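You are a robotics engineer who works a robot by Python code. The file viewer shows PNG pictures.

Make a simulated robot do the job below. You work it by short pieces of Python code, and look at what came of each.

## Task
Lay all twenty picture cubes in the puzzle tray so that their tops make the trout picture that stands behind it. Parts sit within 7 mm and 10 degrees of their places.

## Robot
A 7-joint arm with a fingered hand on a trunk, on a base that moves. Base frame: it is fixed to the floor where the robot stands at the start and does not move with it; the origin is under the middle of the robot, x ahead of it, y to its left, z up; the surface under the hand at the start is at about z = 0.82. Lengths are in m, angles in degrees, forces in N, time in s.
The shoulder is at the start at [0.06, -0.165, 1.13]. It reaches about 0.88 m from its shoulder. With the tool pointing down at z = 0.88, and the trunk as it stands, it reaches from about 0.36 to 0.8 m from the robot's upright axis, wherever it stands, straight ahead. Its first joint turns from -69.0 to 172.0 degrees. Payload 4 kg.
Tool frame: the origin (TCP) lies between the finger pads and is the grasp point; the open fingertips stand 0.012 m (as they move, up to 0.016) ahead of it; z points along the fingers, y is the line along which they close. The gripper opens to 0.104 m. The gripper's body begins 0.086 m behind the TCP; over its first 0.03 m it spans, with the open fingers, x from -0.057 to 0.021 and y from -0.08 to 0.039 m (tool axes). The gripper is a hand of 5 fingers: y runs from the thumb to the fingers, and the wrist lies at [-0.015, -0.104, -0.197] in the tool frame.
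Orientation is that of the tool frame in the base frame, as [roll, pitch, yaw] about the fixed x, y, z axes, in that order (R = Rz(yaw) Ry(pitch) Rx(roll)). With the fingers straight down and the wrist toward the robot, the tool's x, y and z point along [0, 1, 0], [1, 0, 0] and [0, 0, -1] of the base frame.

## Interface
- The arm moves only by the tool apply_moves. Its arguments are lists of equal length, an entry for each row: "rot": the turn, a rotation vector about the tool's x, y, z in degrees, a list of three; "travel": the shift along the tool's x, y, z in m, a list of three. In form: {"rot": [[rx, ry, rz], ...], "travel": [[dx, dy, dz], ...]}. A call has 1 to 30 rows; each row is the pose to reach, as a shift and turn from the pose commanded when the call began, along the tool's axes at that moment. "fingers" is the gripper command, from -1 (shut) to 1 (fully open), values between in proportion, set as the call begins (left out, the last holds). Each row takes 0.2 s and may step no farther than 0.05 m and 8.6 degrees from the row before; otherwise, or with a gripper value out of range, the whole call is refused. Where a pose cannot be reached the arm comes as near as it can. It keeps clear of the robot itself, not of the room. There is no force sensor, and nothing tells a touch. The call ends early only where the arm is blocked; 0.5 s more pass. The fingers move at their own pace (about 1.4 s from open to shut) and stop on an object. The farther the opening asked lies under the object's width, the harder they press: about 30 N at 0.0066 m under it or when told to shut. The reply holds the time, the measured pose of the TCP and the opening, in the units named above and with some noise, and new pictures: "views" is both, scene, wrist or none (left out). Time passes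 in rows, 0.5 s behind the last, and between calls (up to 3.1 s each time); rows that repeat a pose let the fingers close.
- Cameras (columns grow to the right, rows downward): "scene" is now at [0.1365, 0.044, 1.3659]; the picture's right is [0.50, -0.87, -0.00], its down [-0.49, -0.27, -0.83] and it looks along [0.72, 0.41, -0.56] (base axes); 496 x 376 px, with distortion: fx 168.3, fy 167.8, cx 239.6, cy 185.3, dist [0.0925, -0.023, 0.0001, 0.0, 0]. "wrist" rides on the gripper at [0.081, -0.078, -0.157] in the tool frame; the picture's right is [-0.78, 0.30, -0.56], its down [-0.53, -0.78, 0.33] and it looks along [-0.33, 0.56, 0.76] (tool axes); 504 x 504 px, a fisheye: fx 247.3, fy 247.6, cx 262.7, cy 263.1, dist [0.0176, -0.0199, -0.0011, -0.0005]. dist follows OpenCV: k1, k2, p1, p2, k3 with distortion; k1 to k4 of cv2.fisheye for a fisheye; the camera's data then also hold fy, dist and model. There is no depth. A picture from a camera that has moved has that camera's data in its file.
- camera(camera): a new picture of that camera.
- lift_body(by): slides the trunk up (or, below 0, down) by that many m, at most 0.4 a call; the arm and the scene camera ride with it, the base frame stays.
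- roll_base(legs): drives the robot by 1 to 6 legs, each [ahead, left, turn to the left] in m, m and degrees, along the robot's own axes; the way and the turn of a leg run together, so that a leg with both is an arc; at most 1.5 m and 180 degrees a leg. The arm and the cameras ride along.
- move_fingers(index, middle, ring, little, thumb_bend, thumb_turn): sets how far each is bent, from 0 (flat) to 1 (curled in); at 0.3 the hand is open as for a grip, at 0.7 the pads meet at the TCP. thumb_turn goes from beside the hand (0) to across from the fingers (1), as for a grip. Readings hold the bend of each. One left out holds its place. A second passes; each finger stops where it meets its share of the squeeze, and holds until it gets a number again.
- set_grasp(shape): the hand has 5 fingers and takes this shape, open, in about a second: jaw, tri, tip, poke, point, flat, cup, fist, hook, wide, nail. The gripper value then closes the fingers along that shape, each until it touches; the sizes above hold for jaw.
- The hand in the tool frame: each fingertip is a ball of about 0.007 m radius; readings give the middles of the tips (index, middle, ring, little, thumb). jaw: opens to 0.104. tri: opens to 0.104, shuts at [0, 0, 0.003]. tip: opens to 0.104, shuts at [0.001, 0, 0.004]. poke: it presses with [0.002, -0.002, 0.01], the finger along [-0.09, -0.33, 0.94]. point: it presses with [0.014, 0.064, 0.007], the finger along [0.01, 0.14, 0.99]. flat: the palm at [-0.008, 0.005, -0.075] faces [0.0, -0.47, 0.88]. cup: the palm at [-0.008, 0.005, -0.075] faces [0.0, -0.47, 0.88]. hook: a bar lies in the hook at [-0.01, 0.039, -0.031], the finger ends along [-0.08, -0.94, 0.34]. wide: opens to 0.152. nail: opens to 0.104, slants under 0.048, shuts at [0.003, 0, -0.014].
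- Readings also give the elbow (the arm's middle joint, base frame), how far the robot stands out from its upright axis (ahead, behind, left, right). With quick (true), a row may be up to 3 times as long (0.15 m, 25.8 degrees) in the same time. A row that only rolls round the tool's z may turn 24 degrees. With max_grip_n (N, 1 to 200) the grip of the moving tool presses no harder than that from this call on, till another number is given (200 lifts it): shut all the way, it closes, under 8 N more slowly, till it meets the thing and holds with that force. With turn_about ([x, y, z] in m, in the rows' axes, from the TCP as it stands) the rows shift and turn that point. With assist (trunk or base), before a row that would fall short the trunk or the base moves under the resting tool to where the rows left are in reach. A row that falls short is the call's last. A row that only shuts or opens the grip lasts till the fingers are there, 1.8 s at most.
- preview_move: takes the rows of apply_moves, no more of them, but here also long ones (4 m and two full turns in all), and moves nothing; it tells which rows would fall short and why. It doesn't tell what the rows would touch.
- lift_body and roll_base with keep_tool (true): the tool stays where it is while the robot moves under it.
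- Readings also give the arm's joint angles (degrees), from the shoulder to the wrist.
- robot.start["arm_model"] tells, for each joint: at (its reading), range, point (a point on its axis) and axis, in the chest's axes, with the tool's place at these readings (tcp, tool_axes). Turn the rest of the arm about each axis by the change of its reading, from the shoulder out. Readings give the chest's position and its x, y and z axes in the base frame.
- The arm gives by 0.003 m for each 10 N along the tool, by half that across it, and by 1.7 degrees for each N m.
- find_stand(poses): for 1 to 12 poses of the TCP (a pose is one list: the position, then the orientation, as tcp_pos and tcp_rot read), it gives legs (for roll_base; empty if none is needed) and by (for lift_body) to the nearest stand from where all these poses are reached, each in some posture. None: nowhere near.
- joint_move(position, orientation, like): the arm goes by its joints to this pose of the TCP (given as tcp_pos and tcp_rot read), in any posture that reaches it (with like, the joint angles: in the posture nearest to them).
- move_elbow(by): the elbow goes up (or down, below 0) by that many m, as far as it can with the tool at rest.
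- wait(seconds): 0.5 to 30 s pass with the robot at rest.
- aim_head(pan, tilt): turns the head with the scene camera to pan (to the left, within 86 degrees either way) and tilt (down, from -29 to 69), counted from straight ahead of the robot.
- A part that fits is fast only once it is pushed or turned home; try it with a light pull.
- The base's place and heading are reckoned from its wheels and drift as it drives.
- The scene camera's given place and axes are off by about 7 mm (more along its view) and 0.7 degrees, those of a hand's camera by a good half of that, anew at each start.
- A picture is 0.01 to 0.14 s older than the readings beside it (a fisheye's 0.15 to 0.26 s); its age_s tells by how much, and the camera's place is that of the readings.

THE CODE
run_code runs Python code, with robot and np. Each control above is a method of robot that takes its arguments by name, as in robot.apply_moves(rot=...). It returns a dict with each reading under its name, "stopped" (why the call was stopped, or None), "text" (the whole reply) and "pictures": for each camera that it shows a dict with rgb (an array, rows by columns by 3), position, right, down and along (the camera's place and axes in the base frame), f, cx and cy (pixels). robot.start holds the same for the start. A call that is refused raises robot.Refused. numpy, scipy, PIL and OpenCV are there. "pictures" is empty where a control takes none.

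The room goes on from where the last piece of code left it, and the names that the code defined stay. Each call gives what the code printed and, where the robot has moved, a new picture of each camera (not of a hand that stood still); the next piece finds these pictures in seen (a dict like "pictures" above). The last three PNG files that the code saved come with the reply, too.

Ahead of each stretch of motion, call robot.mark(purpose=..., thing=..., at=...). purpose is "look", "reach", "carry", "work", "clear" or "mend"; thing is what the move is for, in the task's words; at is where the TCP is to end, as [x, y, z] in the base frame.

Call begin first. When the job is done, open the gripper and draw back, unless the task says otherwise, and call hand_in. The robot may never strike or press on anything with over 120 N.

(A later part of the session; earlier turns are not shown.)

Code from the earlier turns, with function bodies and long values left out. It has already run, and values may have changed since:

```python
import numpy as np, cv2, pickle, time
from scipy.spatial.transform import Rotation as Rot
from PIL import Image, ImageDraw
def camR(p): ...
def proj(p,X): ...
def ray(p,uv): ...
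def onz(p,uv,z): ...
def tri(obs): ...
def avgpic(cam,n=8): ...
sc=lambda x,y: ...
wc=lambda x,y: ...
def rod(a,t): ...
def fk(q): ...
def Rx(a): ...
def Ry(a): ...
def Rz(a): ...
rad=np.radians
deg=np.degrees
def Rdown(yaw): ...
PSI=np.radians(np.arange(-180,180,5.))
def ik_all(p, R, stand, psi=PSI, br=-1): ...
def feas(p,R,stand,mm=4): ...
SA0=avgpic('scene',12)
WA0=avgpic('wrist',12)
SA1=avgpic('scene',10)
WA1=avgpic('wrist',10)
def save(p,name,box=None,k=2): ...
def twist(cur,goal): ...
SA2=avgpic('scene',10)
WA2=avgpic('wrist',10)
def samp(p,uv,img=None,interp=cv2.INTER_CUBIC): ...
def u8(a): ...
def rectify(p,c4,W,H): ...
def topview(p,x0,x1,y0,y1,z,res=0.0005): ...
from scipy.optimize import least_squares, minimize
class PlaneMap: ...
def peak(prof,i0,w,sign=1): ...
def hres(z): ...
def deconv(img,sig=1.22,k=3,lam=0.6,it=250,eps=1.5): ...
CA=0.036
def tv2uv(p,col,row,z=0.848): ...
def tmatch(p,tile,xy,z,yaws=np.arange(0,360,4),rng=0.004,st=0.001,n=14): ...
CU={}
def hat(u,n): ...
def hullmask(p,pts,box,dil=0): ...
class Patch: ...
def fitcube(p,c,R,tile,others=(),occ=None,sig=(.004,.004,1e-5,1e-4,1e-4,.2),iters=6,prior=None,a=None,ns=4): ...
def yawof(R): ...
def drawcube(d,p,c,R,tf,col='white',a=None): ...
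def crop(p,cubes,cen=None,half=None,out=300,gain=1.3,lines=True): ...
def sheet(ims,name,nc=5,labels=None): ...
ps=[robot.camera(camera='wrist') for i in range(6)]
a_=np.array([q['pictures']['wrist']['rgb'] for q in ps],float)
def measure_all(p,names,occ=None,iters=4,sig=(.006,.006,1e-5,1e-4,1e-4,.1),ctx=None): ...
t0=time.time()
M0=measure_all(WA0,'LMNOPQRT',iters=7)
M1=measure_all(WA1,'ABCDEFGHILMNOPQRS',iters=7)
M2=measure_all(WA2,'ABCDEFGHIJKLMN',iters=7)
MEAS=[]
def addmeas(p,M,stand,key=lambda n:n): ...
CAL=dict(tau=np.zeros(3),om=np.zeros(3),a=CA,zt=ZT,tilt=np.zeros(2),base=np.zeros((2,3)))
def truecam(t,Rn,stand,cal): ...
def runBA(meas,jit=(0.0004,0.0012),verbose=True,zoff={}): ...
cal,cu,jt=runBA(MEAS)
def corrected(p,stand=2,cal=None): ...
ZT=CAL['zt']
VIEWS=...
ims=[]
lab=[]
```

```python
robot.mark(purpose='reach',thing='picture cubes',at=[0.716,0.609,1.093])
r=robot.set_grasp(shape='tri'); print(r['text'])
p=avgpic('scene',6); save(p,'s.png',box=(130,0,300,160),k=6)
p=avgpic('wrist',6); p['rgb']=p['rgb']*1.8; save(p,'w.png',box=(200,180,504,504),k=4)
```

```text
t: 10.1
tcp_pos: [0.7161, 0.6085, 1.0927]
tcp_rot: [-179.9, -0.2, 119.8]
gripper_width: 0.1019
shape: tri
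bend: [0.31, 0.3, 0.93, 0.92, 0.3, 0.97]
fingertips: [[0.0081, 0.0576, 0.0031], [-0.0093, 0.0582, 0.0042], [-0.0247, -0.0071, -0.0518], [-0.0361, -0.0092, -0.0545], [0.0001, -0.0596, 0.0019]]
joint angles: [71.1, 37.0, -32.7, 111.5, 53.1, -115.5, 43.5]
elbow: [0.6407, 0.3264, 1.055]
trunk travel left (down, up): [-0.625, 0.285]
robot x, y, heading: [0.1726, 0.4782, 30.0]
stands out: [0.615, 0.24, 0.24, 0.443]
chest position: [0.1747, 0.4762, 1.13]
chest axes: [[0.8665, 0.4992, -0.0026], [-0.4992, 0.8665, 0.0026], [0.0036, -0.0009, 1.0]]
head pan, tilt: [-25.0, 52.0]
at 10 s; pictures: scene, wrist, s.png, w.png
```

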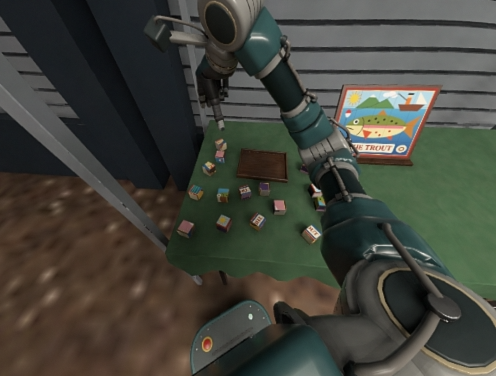

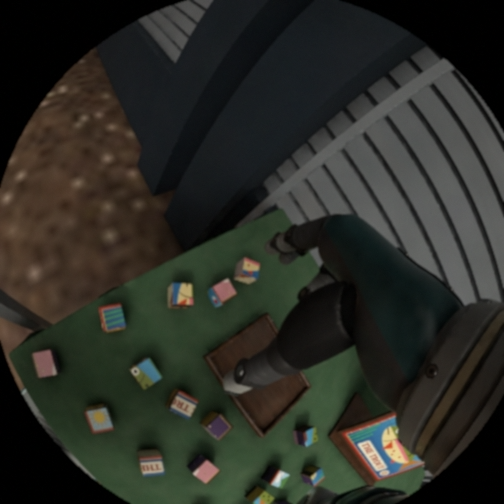

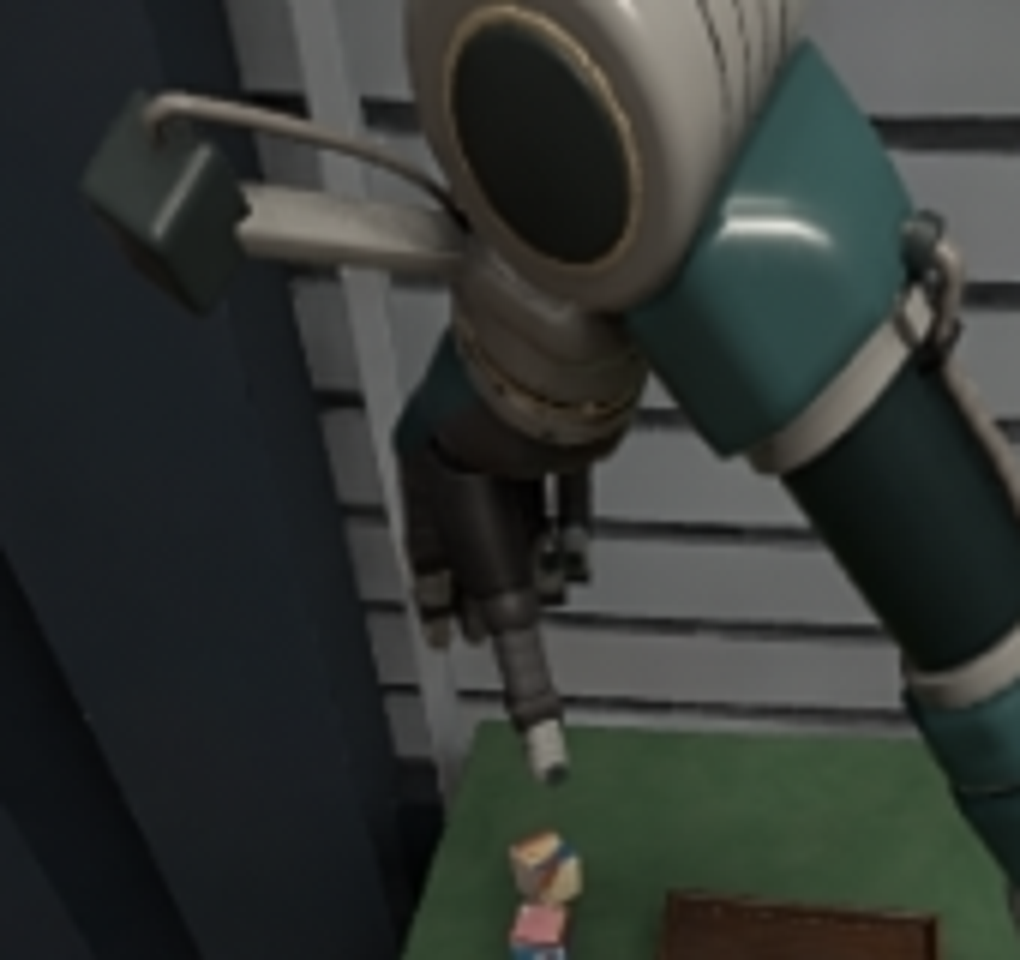

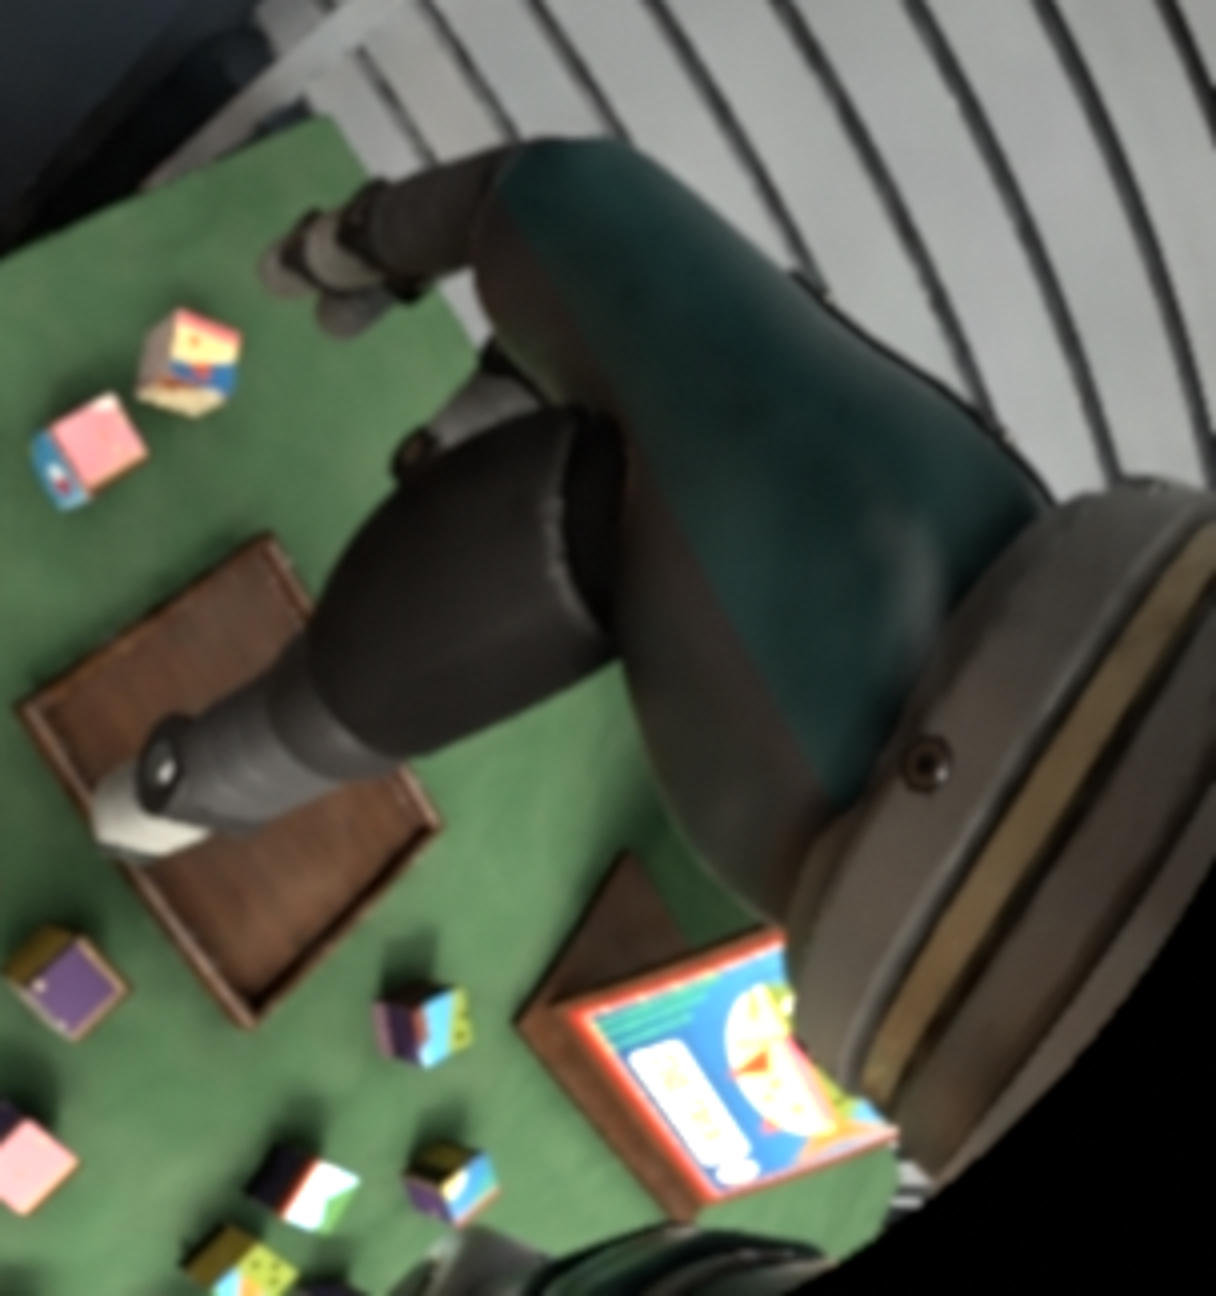

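```python
def RPY(roll,pitch,yaw): return Rz(rad(yaw))@Ry(rad(pitch))@Rx(rad(roll))
TRAY=dict(c=np.array([0.8195,0.4545]),yaw=-92.2,W=0.186,H=0.149)
def slot(r,c,pitch=0.037):
    return TRAY['c']+Rz(rad(TRAY['yaw']))[:2,:2]@np.array([(c-2)*pitch,(1.5-r)*pitch])
P_=[]
for n,py,pl in [('D',72,88),('J',160,-2),('M',162,-2),('N',105,-2),('O',181,-2),('O',1,178),('F',24,178),('F',204,-2),('R',65,178),('T',122,88),('C',58,88),('A',133,88),('E',88,88),('I',58,178),('L',152,-2),('S',40,88),('S',130,178)]:
    P_.append((n+' pick',[*CU[n]['c'][:2],.853],RPY(180,0,py))); P_.append((n+' place',[*slot(*CU[n]['tile']),.857],RPY(180,0,pl)))
for n,y,pt in [('B',0,-45),('B',180,45),('K',73.5,-45),('H',184.7,-45),('H',4.7,45),('P',127,-45),('Q',258,-45),('Q',78,45),('G',182.7,-45),('G',2.7,45)]:
    P_.append((n+' tilt',[*CU[n]['c'][:2],.848],RPY(180,pt,y)))
for t in [(1,0),(2,2),(0,3),(2,4),(1,4)]: P_.append((str(t),[*slot(*t),.852],RPY(180,45,88)))
for y in (-2,88,178): P_.append(('(0,4)',[*slot(0,4),.857],RPY(180,0,y)))
def swiv(p,R,sz):
    o=ik_all(np.array(p),R,(0.1735,0.477,30,sz))
    if o is None: return 'far'
    q,el,m=o; ok=(m>3)&(el[:,2]>0.95)&(PSI<rad(30))&(PSI>rad(-130))
    if not ok.any(): return 'none'
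    k=np.where(ok)[0]; b=k[np.argmax(m[k])]
    return '%4d..%4d m%2d e%3d'%(deg(PSI[k[0]]),deg(PSI[k[-1]]),m[b],q[b,3])
for n,p,R in P_: print('%-8s %4d'%(n,yawof(R)),' | '.join('%-20s'%swiv(p,R,sz) for sz in (1.13,1.2,1.27,1.34)))
```

```text
D pick     72 -125.. -85 m24 e108  | -125.. -75 m24 e104  | -125..  14 m26 e 97  | -125..  20 m29 e 88 
D place    88 -119.. -59 m30 e113  | -125.. -45 m34 e109  | -125..  25 m41 e102  | -125..  25 m50 e 93 
J pick    160 none                 | -115.. -50 m 4 e139  | -119..  20 m13 e130  | -125..  20 m24 e119 
J place    -2 -125..  25 m16 e 45  | -125..  25 m20 e 38  | -125..  25 m19 e 21  | far                 
M pick    162  -85.. -50 m31 e 81  | -100.. -20 m36 e 76  | -125..   0 m43 e 69  | -125..  25 m52 e 58 
M place    -2 -125..-105 m14 e 71  | -125.. -90 m13 e 66  | -125..  25 m15 e 58  | -125..  25 m19 e 45 
N pick    105  -80.. -65 m16 e127  |  -85.. -50 m21 e122  | -100..  25 m28 e115  | -125..  25 m38 e105 
N place    -2 -125..  25 m17 e 59  | -125..  25 m22 e 54  | -125..  25 m27 e 44  | -125..  25 m21 e 23 
O pick   -179  -80.. -59 m24 e109  |  -90.. -45 m28 e105  | -100.. -29 m32 e 98  | -125.. -14 m36 e 89 
O place    -2 -125..-100 m17 e 71  | -125..  25 m20 e 66  | -125..  25 m21 e 58  | -125..  25 m25 e 45 
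O pick      1 none                 | -105.. -95 m10 e124  | -115..  25 m12 e117  | -115..  25 m17 e107 
O place   178 -119.. -45 m50 e 75  | -125..  14 m53 e 70  | -125..  25 m55 e 63  | -125..  25 m49 e 51 
F pick     24 -110..-100 m 3 e115  | -100.. -95 m 4 e111  | -100..  20 m 6 e104  | -100..  25 m11 e 95 
F place   178 -110.. -55 m48 e 95  | -119.. -40 m52 e 91  | -125..  20 m59 e 84  | -125..  25 m63 e 75 
F pick   -156 -115.. -59 m34 e109  | -119.. -45 m39 e104  | -125.. -14 m45 e 98  | -125..  10 m55 e 88 
F place    -2 -125..-105 m 8 e 90  | -125.. -95 m 8 e 86  | -125..  25 m10 e 79  | -125..  25 m14 e 69 
R pick     65 none                 |  -75.. -50 m 5 e138  |  -80..  25 m14 e129  |  -90..  25 m24 e119 
R place   178 -105.. -55 m49 e 94  | -115.. -35 m53 e 90  | -125..   5 m57 e 83  | -125..  25 m58 e 73 
T pick    122  -65.. -59 m11 e109  |  -75.. -45 m26 e105  |  -80.. -14 m31 e 98  |  -95..  25 m35 e 88 
T place    88 -125.. -55 m47 e 93  | -125.. -35 m52 e 88  | -125..  25 m58 e 82  | -125..  25 m63 e 72 
C pick     58 -125.. -75 m27 e 88  | -125.. -29 m28 e 84  | -125..  20 m30 e 77  | -125..  25 m34 e 67 
C place    88 -119.. -59 m34 e109  | -125.. -45 m38 e105  | -125..  25 m45 e 98  | -125..  25 m54 e 89 
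A pick    133 -125.. -35 m63 e 65  | -125..  25 m58 e 60  | -125..  25 m49 e 51  | -125..  25 m34 e 36 
A place    88 -110.. -59 m30 e113  | -115.. -45 m34 e109  | -125..  25 m41 e102  | -125..  25 m50 e 93 
E pick     88 -125.. -70 m14 e129  | -125.. -50 m19 e124  | -125.. -25 m26 e117  | -125..  25 m33 e107 
E place    88 -119.. -55 m42 e101  | -125.. -40 m46 e 97  | -125..  25 m53 e 90  | -125..  25 m60 e 81 
I pick     58 none                 | none                 | -105..  25 m10 e133  | -105..  25 m21 e122 
I place   178 -115.. -55 m48 e 95  | -119.. -35 m53 e 90  | -125..  25 m59 e 84  | -125..  25 m66 e 74 
L pick    152  -95.. -50 m48 e 87  | -110.. -29 m53 e 82  | -125..  25 m60 e 75  | -125..  25 m63 e 65 
L place    -2 -125..-100 m17 e 75  | -125..  25 m20 e 71  | -125..  25 m22 e 63  | -125..  25 m25 e 51 
S pick     40 far                  | far                  | none                 | -119..   5 m14 e129 
S place    88 -105.. -59 m23 e120  | -115.. -50 m27 e116  | -125..  25 m34 e109  | -125..  25 m43 e100 
S pick    130 none                 | none                 |  -80.. -14 m 9 e134  |  -95.. -14 m20 e123 
S place   178 -105.. -55 m48 e 95  | -115.. -40 m52 e 91  | -125..  10 m59 e 84  | -125..  25 m61 e 74 
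B tilt      0 -125..-105 m11 e 74  | -125.. -29 m12 e 67  | -125..  25 m18 e 55  | -125..  25 m10 e 36 
B tilt    180 -125.. -65 m42 e101  | -125.. -50 m48 e 95  | -125..  25 m57 e 86  | -125..  25 m64 e 75 
K tilt     73 none                 | -119.. -55 m11 e132  | -110..  25 m22 e121  | -105..  25 m35 e108 
H tilt   -175 -115.. -65 m29 e 93  | -125.. -50 m31 e 86  | -125.. -50 m33 e 76  | -125.. -40 m34 e 62 
H tilt      4 -125..-119 m 6 e 98  | -125..-110 m11 e 92  | -125..-105 m15 e 83  | -125..-100 m20 e 72 
P tilt    127  -85.. -59 m22 e 79  | -105.. -35 m26 e 71  | -119.. -25 m32 e 60  | -119..   0 m34 e 43 
Q tilt   -102 -115..-110 m 4 e107  | -125..-105 m14 e100  | -125..-100 m22 e 91  | -125.. -95 m24 e 79 
Q tilt     78 none                 | -119.. -50 m 4 e138  | -125..  10 m16 e127  | -125..  10 m28 e115 
G tilt   -177 -119.. -59 m26 e 75  | -119.. -45 m29 e 68  | -125.. -40 m29 e 56  | -125.. -20 m28 e 38 
G tilt      2 none                 | -125..-119 m 6 e 69  | -125..-115 m10 e 59  | -125..-100 m12 e 43 
(1, 0)     88 -125.. -80 m20 e 77  | -125.. -29 m22 e 71  | -125..  25 m27 e 61  | -125..  25 m33 e 45 
(2, 2)     88 -125.. -95 m16 e 96  | -125.. -45 m19 e 90  | -125..  25 m26 e 81  | -125..  25 m31 e 69 
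(0, 3)     88 -125.. -59 m24 e 84  | -125.. -35 m27 e 77  | -125..  25 m33 e 68  | -125..  25 m38 e 55 
(2, 4)     88 -125.. -85 m18 e104  | -125.. -50 m21 e 98  | -125..  25 m28 e 89  | -125..  25 m34 e 78 
(1, 4)     88 -125.. -59 m20 e 96  | -125.. -45 m24 e 90  | -125..  25 m32 e 81  | -125..  25 m37 e 69 
(0,4)      -2 -125.. -90 m18 e 67  | -125..  25 m22 e 62  | -125..  25 m27 e 54  | -125..  25 m33 e 40 
(0,4)      88 -110.. -55 m46 e 97  | -119.. -40 m50 e 93  | -125..  25 m57 e 86  | -125..  25 m66 e 77 
(0,4)     178 -125.. -25 m42 e 61  | -125..  25 m46 e 56  | -125..  25 m45 e 47  | -119..  25 m27 e 29
at 10 s; pictures: none, as the robot has not moved
```

```python
def v2T(v): return np.array(v[:3],float),RPY(*v[3:])
def T2v(p,R,yawref=90):
    y,pt,ro=Rot.from_matrix(R).as_euler('ZYX',degrees=True)
    return np.r_[p,ro%360,pt,(y-yawref+180)%360-180+yawref]
def meas_v(r,yawref=90):
    ro,pt,y=r['tcp_rot']; return np.r_[r['tcp_pos'],ro%360,pt,(y-yawref+180)%360-180+yawref]
def line(a,b,n=40): return np.linspace(a,b,n)
def arch(a,b,za=None,zb=None,h=0.02,hb=None,n=160,via=None):
    a=np.array(a,float); b=np.array(b,float); a1=a.copy(); b1=b.copy()
    if za is not None: a1[2]=max(za,a[2])
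    if zb is not None: b1[2]=max(zb,b[2])
    hb=h if hb is None else hb
    t=np.linspace(0,1,n)[:,None]; c1=a1+[0,0,h,0,0,0]; c2=b1+[0,0,hb,0,0,0]
    B=(1-t)**3*a1+3*(1-t)**2*t*c1+3*(1-t)*t*t*c2+t**3*b1
    if via is not None:
        s=3*t*t-2*t**3; B=B+4*s*(1-s)*np.array(via,float)
    return np.concatenate([line(a,a1),B,line(b1,b)])
def rows_of(path,k=0.22,f0=0.12,f1=0.06,vm=0.044,wm=8.2):
    Rs=Rot.from_euler('xyz',path[:,3:],degrees=True)
    dp=np.linalg.norm(np.diff(path[:,:3],axis=0),axis=1); da=deg((Rs[1:]*Rs[:-1].inv()).magnitude())
    du=((dp/vm)**6+(da/wm)**6)**(1/6)+1e-9; u=np.r_[0,np.cumsum(du)]; U=u[-1]
    uu=np.linspace(0,U,1500); um=(uu[1:]+uu[:-1])/2
    f=np.minimum(1,np.minimum(np.sqrt(f0**2+2*k*um),np.sqrt(f1**2+2*k*0.6*(U-um))))
    T=np.r_[0,np.cumsum(np.diff(uu)/f)]; N=max(1,int(np.ceil(T[-1])))
    us=np.interp(np.arange(1,N+1)/N*T[-1],T,uu)
    return np.stack([np.interp(us,u,path[:,j]) for j in range(6)],1)
def relrows(rows,start):
    p0,R0=v2T(start); rot=[];tr=[];prev=np.zeros(3)
    for v in rows:
        p,R=v2T(v); w=Rot.from_matrix(R0.T@R).as_rotvec(); n=np.linalg.norm(w)
        if n>1e-6:
            w2=w*(1-2*np.pi/n)
            if np.linalg.norm(w2-prev)<np.linalg.norm(w-prev): w=w2
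        prev=w; rot.append(np.round(deg(w),4).tolist()); tr.append(np.round(R0.T@(p-p0),6).tolist())
    return rot,tr
ST=dict(cmd=None,log=[],last=None)
def preview(rows,start=None):
    rot,tr=relrows(rows,ST['cmd'] if start is None else start); return robot.preview_move(rot=rot,travel=tr)['text']
def run(rows,opening=None,hold=0,verbose=True,**kw):
    rows=np.array(rows).reshape(-1,6)
    if hold: rows=np.concatenate([np.repeat(ST['cmd'][None],hold,0),rows])
    if opening is not None: kw['fingers']=float(np.clip(opening/0.052-1,-1,1))
    nch=int(np.ceil(len(rows)/30))
    for ch in np.array_split(rows,nch):
        rot,tr=relrows(ch,ST['cmd']); r=robot.apply_moves(rot=rot,travel=tr,**kw); kw={}
        ST['last']=r; m=meas_v(r,ch[-1][5]); ST['cmd']=ch[-1].copy(); ST['log'].append((ST['cmd'].copy(),m,r['joint angles'],r['fingertips'],r['gripper_width']))
        e=m-ST['cmd']
        if verbose: print('t%.1f n%d'%(r['t'],len(ch)),'err mm',np.round(e[:3]*1e3,1),'deg',np.round(e[3:],1),'w',r['gripper_width'],'q',r['joint angles'],'el',np.round(r['elbow'],2),'ch',r['chest position'][2])
        if r['stopped'] or np.abs(e[:3]).max()>0.004 or np.abs(e[3:]).max()>2:
            print(r['text']); raise RuntimeError('move off')
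    return r
robot.mark(purpose='reach',thing='picture cube with the weeds (row 4, column 1)',at=[0.636,0.689,0.895])
r=robot.lift_body(by=0.16,keep_tool=True); print(r['text'])
ST['cmd']=meas_v(r); ST['last']=r
goal=np.array([*CU['D']['c'][:2],0.895,180,0,yawof(CU['D']['R'])+180])
rows=rows_of(arch(ST['cmd'],goal,h=-0.03,hb=0.06)); print(len(rows)); print(preview(rows))
```

```text
t: 12.8
tcp_pos: [0.7165, 0.6104, 1.0912]
tcp_rot: [-179.8, -0.2, 119.8]
gripper_width: 0.1019
shape: tri
bend: [0.31, 0.3, 0.95, 0.96, 0.3, 0.97]
fingertips: [[0.0081, 0.0576, 0.0031], [-0.0093, 0.0582, 0.0042], [-0.0247, -0.0068, -0.0542], [-0.0357, -0.0095, -0.0608], [0.0003, -0.0598, 0.0017]]
joint angles: [48.3, 43.3, -36.8, 118.6, 41.4, -97.4, 45.8]
elbow: [0.5923, 0.2688, 1.1325]
trunk travel left (down, up): [-0.785, 0.125]
robot x, y, heading: [0.1726, 0.4782, 30.0]
stands out: [0.615, 0.24, 0.24, 0.472]
chest position: [0.1768, 0.4758, 1.2885]
chest axes: [[0.8665, 0.4992, -0.0023], [-0.4992, 0.8665, 0.0027], [0.0034, -0.0011, 1.0]]
head pan, tilt: [-25.0, 52.0]
12
every row is in reach
fingertips at the last pose, as now bent (base frame): [[0.693, 0.678, 0.894], [0.689, 0.661, 0.893], [0.621, 0.666, 0.952], [0.616, 0.656, 0.958], [0.578, 0.706, 0.895]]
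at 13 s; pictures: scene, wrist
```

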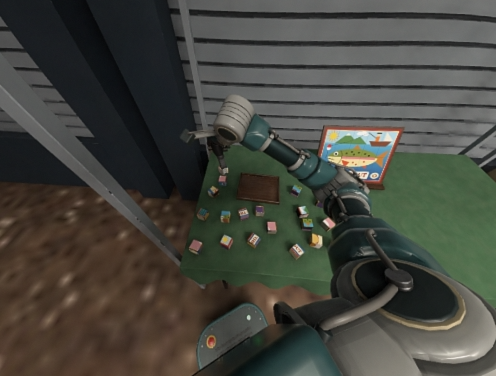

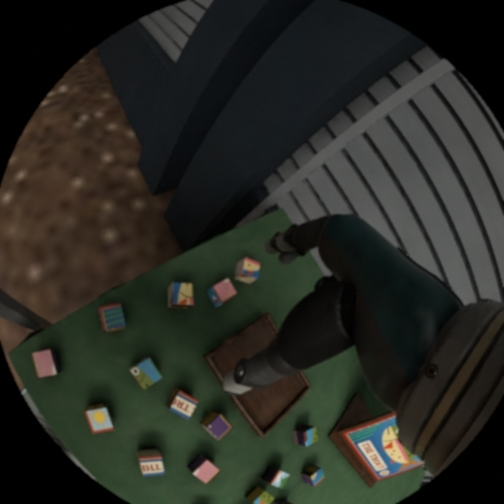

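```python
SA3=avgpic('scene',10); WA3=avgpic('wrist',8)
r=run(rows,opening=0.058,max_grip_n=8); print(r['text'])
WB=avgpic('wrist',8); SB=avgpic('scene',8)
def overlay(p,name,k=3,gain=1.4,extra=(),box=None,tips=None):
    box=box or (0,0,p['rgb'].shape[1],p['rgb'].shape[0])
    a=u8(p['rgb'][box[1]:box[3],box[0]:box[2]]*gain); im=Image.fromarray(a).resize((a.shape[1]*k,a.shape[0]*k),Image.BICUBIC); d=ImageDraw.Draw(im)
    tf=lambda x:(x-box[:2]+.5)*k-.5
    for n,v in CU.items():
        dv=v['c']-p['position']
        if dv@p['along']/np.linalg.norm(dv)>.45: drawcube(d,p,v['c'],v['R'],tf)
    for L in extra: d.line([tuple(x) for x in tf(proj(p,L))],fill='cyan')
    if tips is not None:
        for t in tips:
            u=tf(proj(p,t)); rr=p['f']*0.007/np.linalg.norm(t-p['position'])*k; d.ellipse([u[0]-rr,u[1]-rr,u[0]+rr,u[1]+rr],outline='yellow')
    im.save(name)
def tipsw(r):
    p,R=v2T(meas_v(r)); return p+np.array(r['fingertips'])@R.T
overlay(corrected(WB),'w.png',tips=tipsw(r)); overlay(SB,'s.png',k=7,box=(140,140,300,280),tips=tipsw(r))
```

```text
t16.2 n12 err mm [-0.8 -1.   2.2] deg [-0.1  0.   0.1] w 0.0576 q [34.2, 16.3, -55.7, 100.9, -0.6, -113.0, 94.0] el [0.52 0.39 1.02] ch 1.2898
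t: 16.2
tcp_pos: [0.6362, 0.6876, 0.8972]
tcp_rot: [179.9, 0.0, 72.3]
gripper_width: 0.0576
shape: tri
bend: [0.48, 0.48, 0.95, 0.96, 0.48, 1.0]
fingertips: [[0.0087, 0.0369, 0.0042], [-0.0095, 0.0367, 0.0036], [-0.0244, -0.0066, -0.056], [-0.0356, -0.0084, -0.0614], [-0.0004, -0.0366, 0.0027]]
joint angles: [34.2, 16.3, -55.7, 100.9, -0.6, -113.0, 94.0]
elbow: [0.5192, 0.3949, 1.0228]
joints allow a turn about the tool's z of: [0.0, -270.0]
trunk travel left (down, up): [-0.785, 0.125]
robot x, y, heading: [0.1727, 0.4782, 30.0]
stands out: [0.559, 0.24, 0.24, 0.317]
chest position: [0.1753, 0.4782, 1.2898]
chest axes: [[0.8665, 0.4992, -0.0023], [-0.4992, 0.8665, 0.0015], [0.0027, -0.0002, 1.0]]
head pan, tilt: [-25.0, 52.0]
at 16 s; pictures: scene, wrist, w.png, s.png
```

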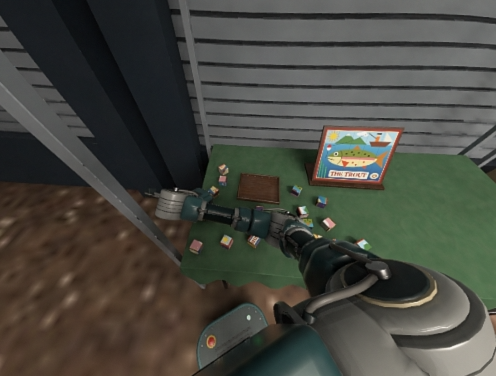

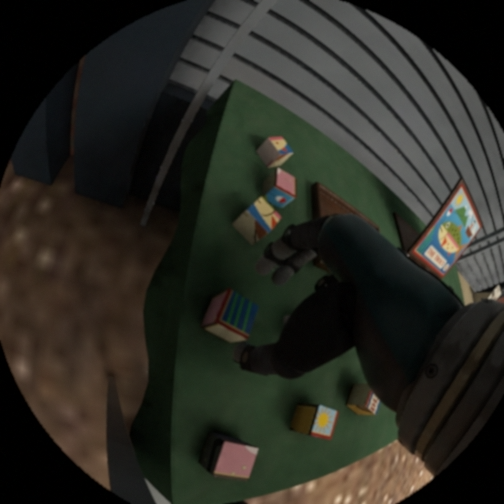

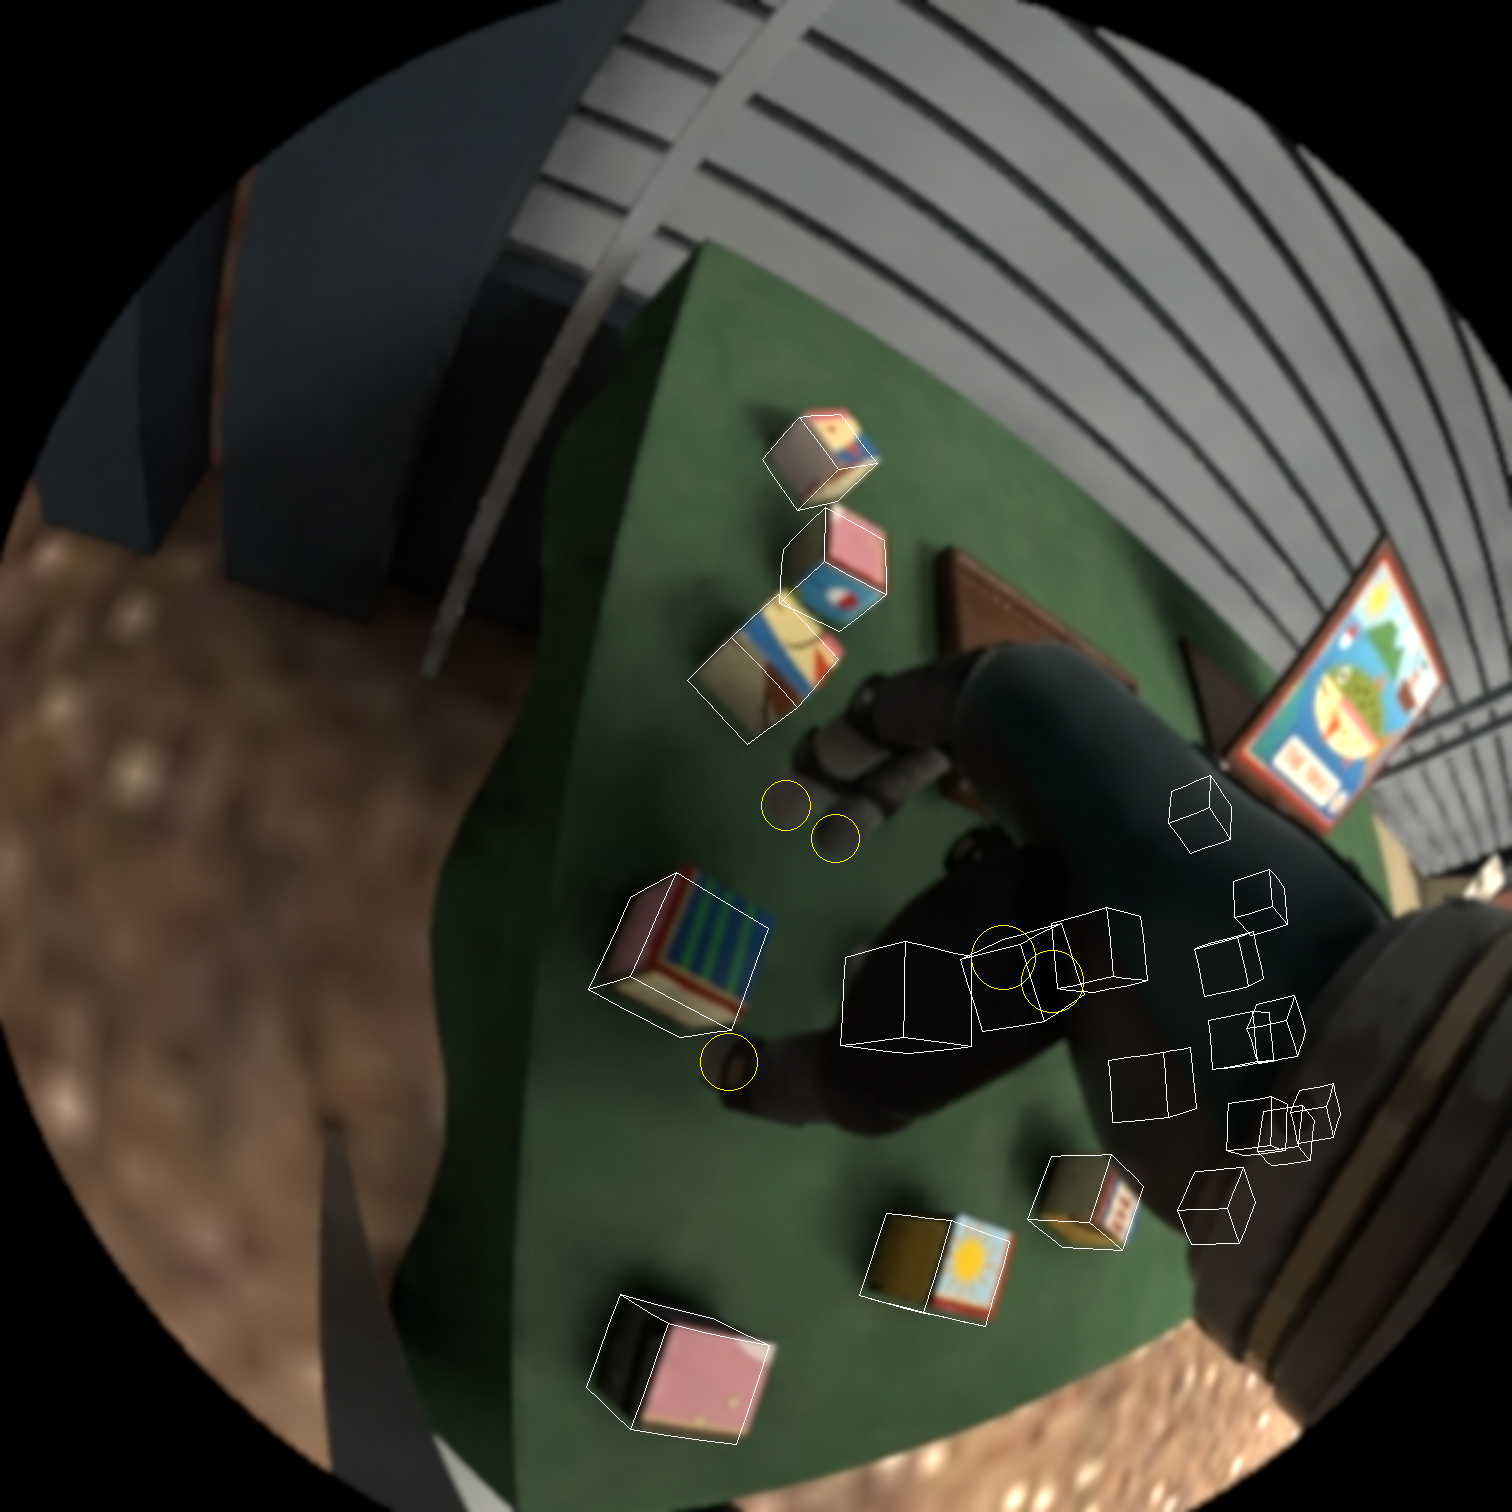

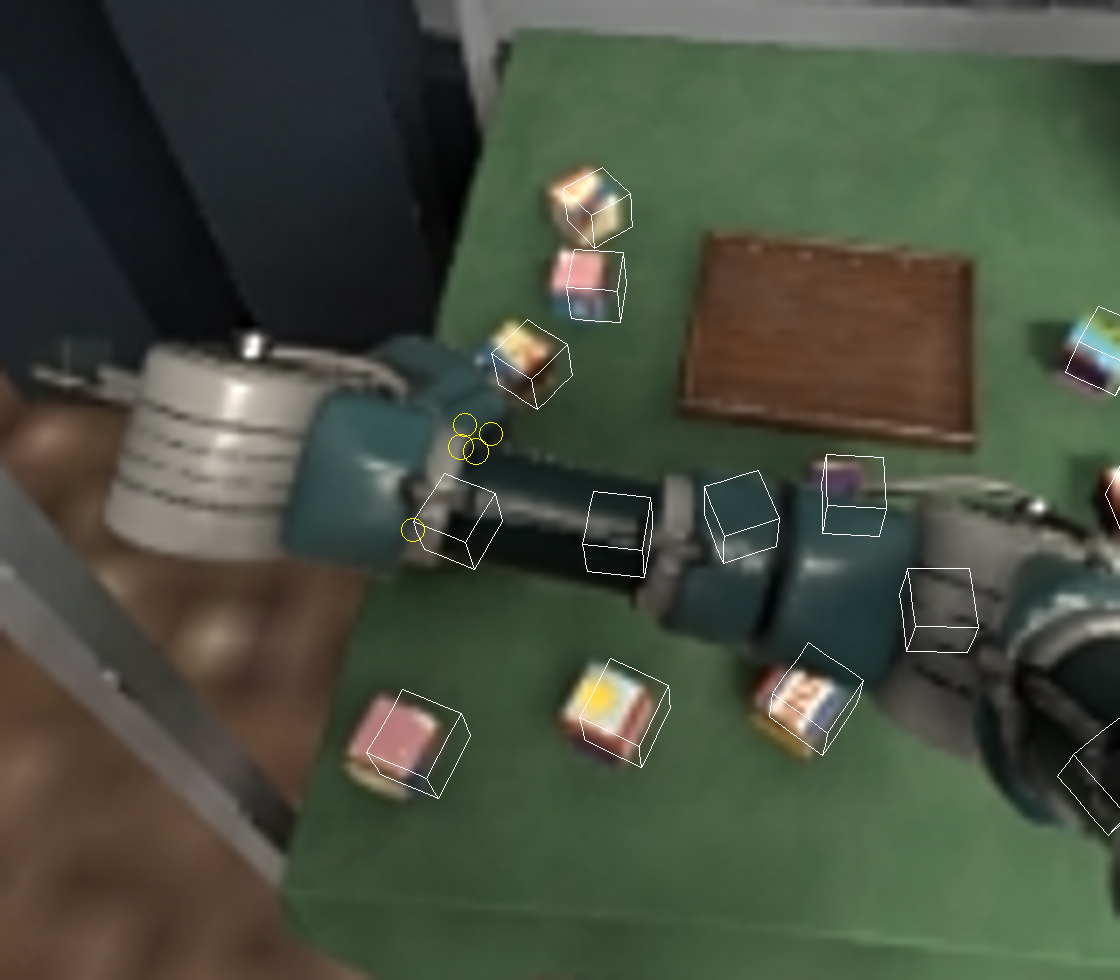

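```python
def polymask(pts,dil=2):
    m=np.zeros((504,504),np.uint8); cv2.fillPoly(m,[np.int32(np.round((np.array(pts)+.5)/3-.5))],1)
    return cv2.dilate(m,cv2.getStructuringElement(cv2.MORPH_ELLIPSE,(2*dil+1,2*dil+1)))>0
BODY=[(985,640),(1060,640),(1210,750),(1390,905),(1512,890),(1512,1500),(1300,1430),(1190,1290),(1185,1240),(1110,1180),(1062,1050)]
OCC58=polymask([(755,800),(790,735),(860,680)]+BODY+[(880,1142),(790,1130),(720,1112),(697,1060),(725,1030),(820,1025),(860,930),(940,870),(950,830),(930,800),(865,865),(815,865),(770,835)])
OCC104=polymask([(795,740),(830,700),(880,678)]+BODY+[(890,1120),(790,1165),(715,1185),(665,1160),(670,1125),(715,1075),(815,1020),(850,930),(900,880),(970,820),(950,790),(870,800),(830,775)])
WBc=corrected(WB)
Mb=measure_all(WBc,'ABCDIJK',occ=OCC58,iters=8,sig=(.006,.006,.004,1e-4,1e-4,.1))
for n,f in Mb.items(): print(n,(f['c']-CU[n]['c'])*1e3,round(yawof(f['R'])-yawof(CU[n]['R']),1),round(f['rms'],1),round(f['vis'],2))
addmeas(WBc,Mb,2)
W3c=corrected(WA3); M3=measure_all(W3c,'ABCDEFGHIJKLMN',occ=OCC104); addmeas(W3c,M3,2)
cal,cu,jt=runBA(MEAS,jit=(.0004,.002))
print({k:np.round(v*1e3,1) for k,v in jt.items()})
sheet([crop(WBc,[(f['c'],f['R'])],gain=2) for f in Mb.values()],'a.png',nc=4)
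```

```text
A [ 2.2277 -0.4413  3.3067] 0.5 2.9 1.0
B [-4.683   3.9647  2.8253] 6.4 5.7 0.97
C [-0.0867  0.7883  5.7685] 0.5 3.1 1.0
D [ 4.194  -4.1668 -3.1186] 1.1 3.4 0.99
I [3.149  3.4221 4.8382] 0.2 2.6 0.8
J [3.4157 0.0204 3.3963] 0.2 3.2 1.0
K [0.5631 0.0246 3.1622] 0.7 4.0 1.0
cost 753.4022022333523 387
tau mm [1.9825 2.2758 0.4309] [1.8729 1.3341 2.3583] om deg [0.0514 0.1552 0.0681] [0.1476 0.1204 0.1615]
a 0.03596154152800225 9.511406895961032e-05 zt 0.8242036029426036 0.0031992071392766713 tilt [0.001  0.0022] floor 0.004 base [ 0.0019  0.0052  0.0048 -0.0027  0.0017 -0.0013] jit rms [0.1947 0.1367 0.1695 0.813  1.7457 0.4727]
{139804667718272: array([-0.1, -0. , -0.2, -0.3, -0.1, -0.7]), 139804667956608: array([-0.3, -0.2,  0.1, -0. ,  2.8,  0.5]), 139804691676032: array([ 0. ,  0.1,  0. , -1.7,  0.2, -0.1]), 139804950659200: array([0.3, 0.2, 0.2, 0.7, 0.4, 0.5]), 139805039215360: array([-0. ,  0. , -0.1,  0.2, -2.7, -0.3])}
at 16 s; pictures: a.png
```

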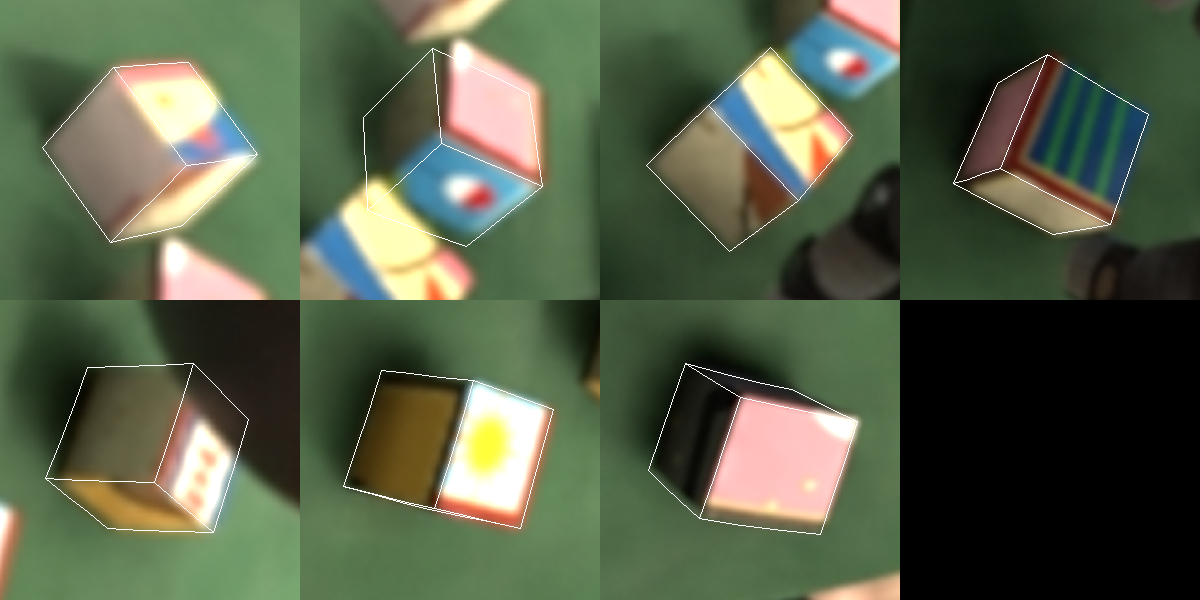

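```python
def frame(X=None,Y=None,Z=None):
    X,Y,Z=[None if v is None else np.array(v,float) for v in (X,Y,Z)]
    if X is None: X=np.cross(Y,Z)
    if Y is None: Y=np.cross(Z,X)
    if Z is None: Z=np.cross(X,Y)
    return np.stack([X,Y,Z],1)
for n in CU: CU[n]['Rb']=np.eye(3)
CU['B'].update(tile=(1,0),Rb=frame(X=(0,0,-1),Z=(-1,0,0))); CU['K'].update(tile=(2,4),Rb=frame(X=(0,0,-1),Z=(0,-1,0)))
for n in 'BK': CU[n]['R']=CU[n]['R']@CU[n]['Rb']
def cyaw(n,R=None,ctx=None):
    v=(ctx or CU)[n]; return yawof((v['R'] if R is None else R)@v['Rb'].T)
CT=np.array([-0.001,0.034,0.19])
def addmeas(p,M,stand,key=None,meas=None):
    meas=MEAS if meas is None else meas
    for n,f in M.items():
        c,R,H,g=f['lin']; L=np.linalg.cholesky(H+np.diag([1,1,1,1e-3,1e-3,1e-3]))
        meas.append(dict(t=np.array(p.get('pos0',p['position'])),Rn=p.get('R0',camR(p)),tu=np.array(p['position']),Ru=camR(p),stand=stand,n=CU[n].get('key',n),cube=n,c=c,R=R,L=L,r0=np.linalg.solve(L,g),a=f['pt'].a,pid=p['name'],cf=f['c'],yw=cyaw(n,f['R']),Rb=CU[n]['Rb']))
import inspect
def runBA(meas,jit=(0.0004,0.0022),verbose=True,fixed=False):
    names=sorted({m['n'] for m in meas}); pids=sorted({m['pid'] for m in meas}); ni={n:i for i,n in enumerate(names)}; pi={n:i for i,n in enumerate(pids)}
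    x0=np.r_[CAL['tau'],CAL['om'],CAL['a'],CAL['zt'],CAL['tilt'],CAL['base'].ravel(),CAL['floor']]; NG=len(x0)
    ini={m['n']:[*m['cf'][:2],rad(m['yw'])] for m in meas}
    x0=np.r_[x0,np.array([ini[n] for n in names]).ravel(),np.zeros(6*len(pids))]
    I=np.array([ni[m['n']] for m in meas]); Pj=np.array([pi[m['pid']] for m in meas]); St=np.array([m['stand'] for m in meas]); A=lambda k:np.array([m[k] for m in meas])
    t,Rn,tu,Ru,c,R,L,r0,aa,Rb=[A(k) for k in['t','Rn','tu','Ru','c','R','L','r0','a','Rb']]
    intray=np.array(['@' in n for n in names]); nn=len(names); npi=len(pids); tcp=t+Rn@CT
    def un(x): return dict(tau=x[:3],om=x[3:6],a=x[6],zt=x[7],tilt=x[8:10],base=x[10:16].reshape(2,3),floor=x[16]),x[NG:NG+3*nn].reshape(-1,3),x[NG+3*nn:].reshape(-1,6)
    def rm(x):
        cal,cu,jt=un(x); Jr=Rot.from_rotvec(jt[Pj,3:]).as_matrix()
        t2=np.einsum('nij,nj->ni',Jr,t+Rn@cal['tau']-tcp)+tcp+jt[Pj,:3]; R2=Jr@Rn@Rot.from_rotvec(cal['om']).as_matrix()
        b=np.r_[cal['base'],np.zeros((1,3))][St]; Q=Rot.from_rotvec(b[:,2:]*[0,0,1]).as_matrix(); o=np.array([.1,.25,0])
        t2=np.einsum('nij,nj->ni',Q,t2-o)+o+b*[1,1,0]; R2=Q@R2
        cs=np.c_[cu[:,:2],cal['zt']+cal['a']/2+(cu[:,:2]-[.7,.45])@cal['tilt']+intray*cal['floor']][I]
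        Rs=(Rot.from_rotvec([cal['tilt'][1],-cal['tilt'][0],0]).as_matrix()@Rot.from_rotvec(cu[:,2:]*[0,0,1]).as_matrix())[I]@Rb
        K=Ru@R2.transpose(0,2,1); ce=tu+np.einsum('nij,nj->ni',K,cs-t2)*(aa/cal['a'])[:,None]
        d=np.c_[ce-c,Rot.from_matrix(K@Rs@R.transpose(0,2,1)).as_rotvec()]
        return np.einsum('nji,nj->ni',L,d)+r0
    ps=np.r_[[.003]*3,[.006]*3,.001,.02,[.002]*2,[.004,.004,.006]*2,.005,np.tile([1,1,10.],nn),np.tile(np.repeat(jit,3),npi)]
    pm_=x0.copy(); pm_[:6]=0; pm_[6]=.036; pm_[7]=.822; pm_[8:16]=0; pm_[16]=.004
    x=x0.copy(); N=len(meas); ar=np.arange(N)
    for it in range(12):
        r=rm(x); J=np.zeros((N,6,len(x))); h=1e-6
        for j in range(NG): y=x.copy(); y[j]+=h; J[:,:,j]=(rm(y)-r)/h
        for j in range(3): y=x.copy(); y[NG+j:NG+3*nn:3]+=h; J[ar,:,NG+3*I+j]=(rm(y)-r)/h
        for j in range(6): y=x.copy(); y[NG+3*nn+j::6]+=h; J[ar,:,NG+3*nn+6*Pj+j]=(rm(y)-r)/h
        nr=np.linalg.norm(r,axis=1); w=1/(1+(nr/(4 if it>1 else 30))**2)*0.6; Jw=(J*np.sqrt(w)[:,None,None]).reshape(-1,len(x)); rw=(r*np.sqrt(w)[:,None]).ravel()
        Hs=Jw.T@Jw+np.diag(1/ps**2); dx=-np.linalg.solve(Hs,Jw.T@rw+(x-pm_)/ps**2); x+=dx
        if it>3 and np.abs(dx).max()<1e-5: break
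    cal,cu,jt=un(x); sd=np.sqrt(np.diag(np.linalg.inv(Hs)))
    if verbose:
        print('tau mm',np.round(cal['tau']*1e3,2),np.round(sd[:3]*1e3,2),'om deg',np.round(deg(cal['om']),2),np.round(deg(sd[3:6]),2),'med res %.1f'%np.median(nr))
        print('a %.2f(%.2f) zt %.1f(%.1f) floor %.1f(%.1f)'%tuple(1e3*np.array([cal['a'],sd[6],cal['zt'],sd[7],cal['floor'],sd[16]])),'tilt',cal['tilt'],'jit rms',np.round(jt.std(0)*1e3,2))
        print('bad',[(m['pid'],m['n'],round(v,1)) for m,v in zip(meas,nr) if v>8])
    return cal,{n:cu[i] for n,i in ni.items()},{p_:jt[i] for p_,i in pi.items()}
JT={}
def ztab(xy): return CAL['zt']+(np.array(xy[:2])-[.7,.45])@CAL['tilt']
def applyBA(res):
    cal,cu,jt=res; CAL.update(cal); JT.update(jt)
    for n,v in CU.items():
        k=v.get('key',n)
        if k in cu and not v.get('held'):
            v['c']=np.array([*cu[k][:2],ztab(cu[k])+CA/2+('@' in k)*cal['floor']]); v['R']=Rz(cu[k][2])@v['Rb']
def corrected(p,stand=None,jit=True):
    q=dict(p); stand=p.get('stand',2) if stand is None else stand
    if 'pos0' not in q: q['pos0']=np.array(p['position']); q['R0']=camR(p)
    t,Rn=q['pos0'],q['R0']
    if p['model']=='fisheye':
        j=JT.get(p.get('name'),np.zeros(6))*jit; Jr=Rot.from_rotvec(j[3:]).as_matrix(); tcp=t+Rn@CT
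        t2=Jr@(t+Rn@CAL['tau']-tcp)+tcp+j[:3]; R2=Jr@Rn@Rot.from_rotvec(CAL['om']).as_matrix()
    else: t2=t+Rn@CAL.get('stau',np.zeros(3)); R2=Rn@Rot.from_rotvec(CAL.get('som',np.zeros(3))).as_matrix()
    if stand<2:
        b=CAL['base'][stand]; Q=Rz(b[2]); o=np.array([.1,.25,0]); t2=Q@(t2-o)+o+[b[0],b[1],0]; R2=Q@R2
    q['position']=t2; q['right'],q['down'],q['along']=R2.T; return q
CAL.update(cal); applyBA((cal,cu,{}))
for p,nm,st in [(WA0,'A0',0),(WA1,'A1',1),(WA2,'A2',2),(WA3,'A3',2),(WB,'Dpre',2)]: p['name']=nm; p['stand']=st
SETS=[(WA0,'LMNOPQRT',OCC104),(WA1,'ABCEFGHILMNOPQRS',OCC104),(WA2,'ABCDEFGHIJKLMN',OCC104),(WA3,'ABCDEFGHIJKLMN',OCC104),(WB,'ABCDIJK',OCC58)]
for rep in range(2):
    MEAS=[]
    for p,ns_,oc in SETS:
        q=corrected(p); M=measure_all(q,ns_,occ=oc,iters=5,sig=(.001,.001,.001,1e-4,1e-4,.03)); addmeas(q,M,p['stand'])
    applyBA(runBA(MEAS))
print({k:np.round(v*1e3,1) for k,v in JT.items()})
q=corrected(WB); sheet([crop(q,[(CU[n]['c'],CU[n]['R'])],gain=2) for n in 'ABCDIJK'],'a.png',nc=4); print(CU['D'],cyaw('D'))
```

```text
tau mm [1.71 2.2  0.41] [1.86 1.32 2.34] om deg [0.02 0.18 0.07] [0.15 0.12 0.16] med res 2.8
a 36.18(0.09) zt 823.8(3.1) floor 4.0(5.0) tilt [0.0002 0.0008] jit rms [0.3  0.18 0.16 0.68 1.67 0.43]
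bad [('A1', 'H', np.float64(8.7)), ('A1', 'P', np.float64(13.0)), ('A2', 'H', np.float64(8.1)), ('A3', 'H', np.float64(8.7)), ('Dpre', 'K', np.float64(18.9))]
tau mm [1.64 2.23 0.35] [1.86 1.32 2.34] om deg [0.03 0.18 0.07] [0.15 0.12 0.16] med res 3.0
a 36.15(0.09) zt 823.8(3.1) floor 4.0(5.0) tilt [0.0002 0.0008] jit rms [0.29 0.18 0.15 0.68 1.73 0.49]
bad [('A1', 'H', np.float64(8.4)), ('A2', 'H', np.float64(8.5)), ('A3', 'H', np.float64(8.3)), ('Dpre', 'K', np.float64(18.2))]
{'A0': array([ 0. ,  0.1,  0. , -1.3,  0.3, -0.4]), 'A1': array([-0. ,  0. , -0. ,  0.3, -2.9, -0.4]), 'A2': array([ 0.5,  0.3,  0.2,  0.7, -0.2,  0.5]), 'A3': array([-0.4, -0.3, -0. ,  0.1,  2.5,  0.6]), 'Dpre': array([-0.1, -0. , -0.2, -0.1,  0.6, -0.5])}
{'tile': (3, 0), 'c': array([0.6379, 0.686 , 0.8419]), 'R': array([[-0.3087,  0.9512,  0.    ],
       [-0.9512, -0.3087,  0.    ],
       [ 0.    ,  0.    ,  1.    ]]), 'Rb': array([[1., 0., 0.],
       [0., 1., 0.],
       [0., 0., 1.]])} -107.97887187722252
at 16 s; pictures: a.png
```

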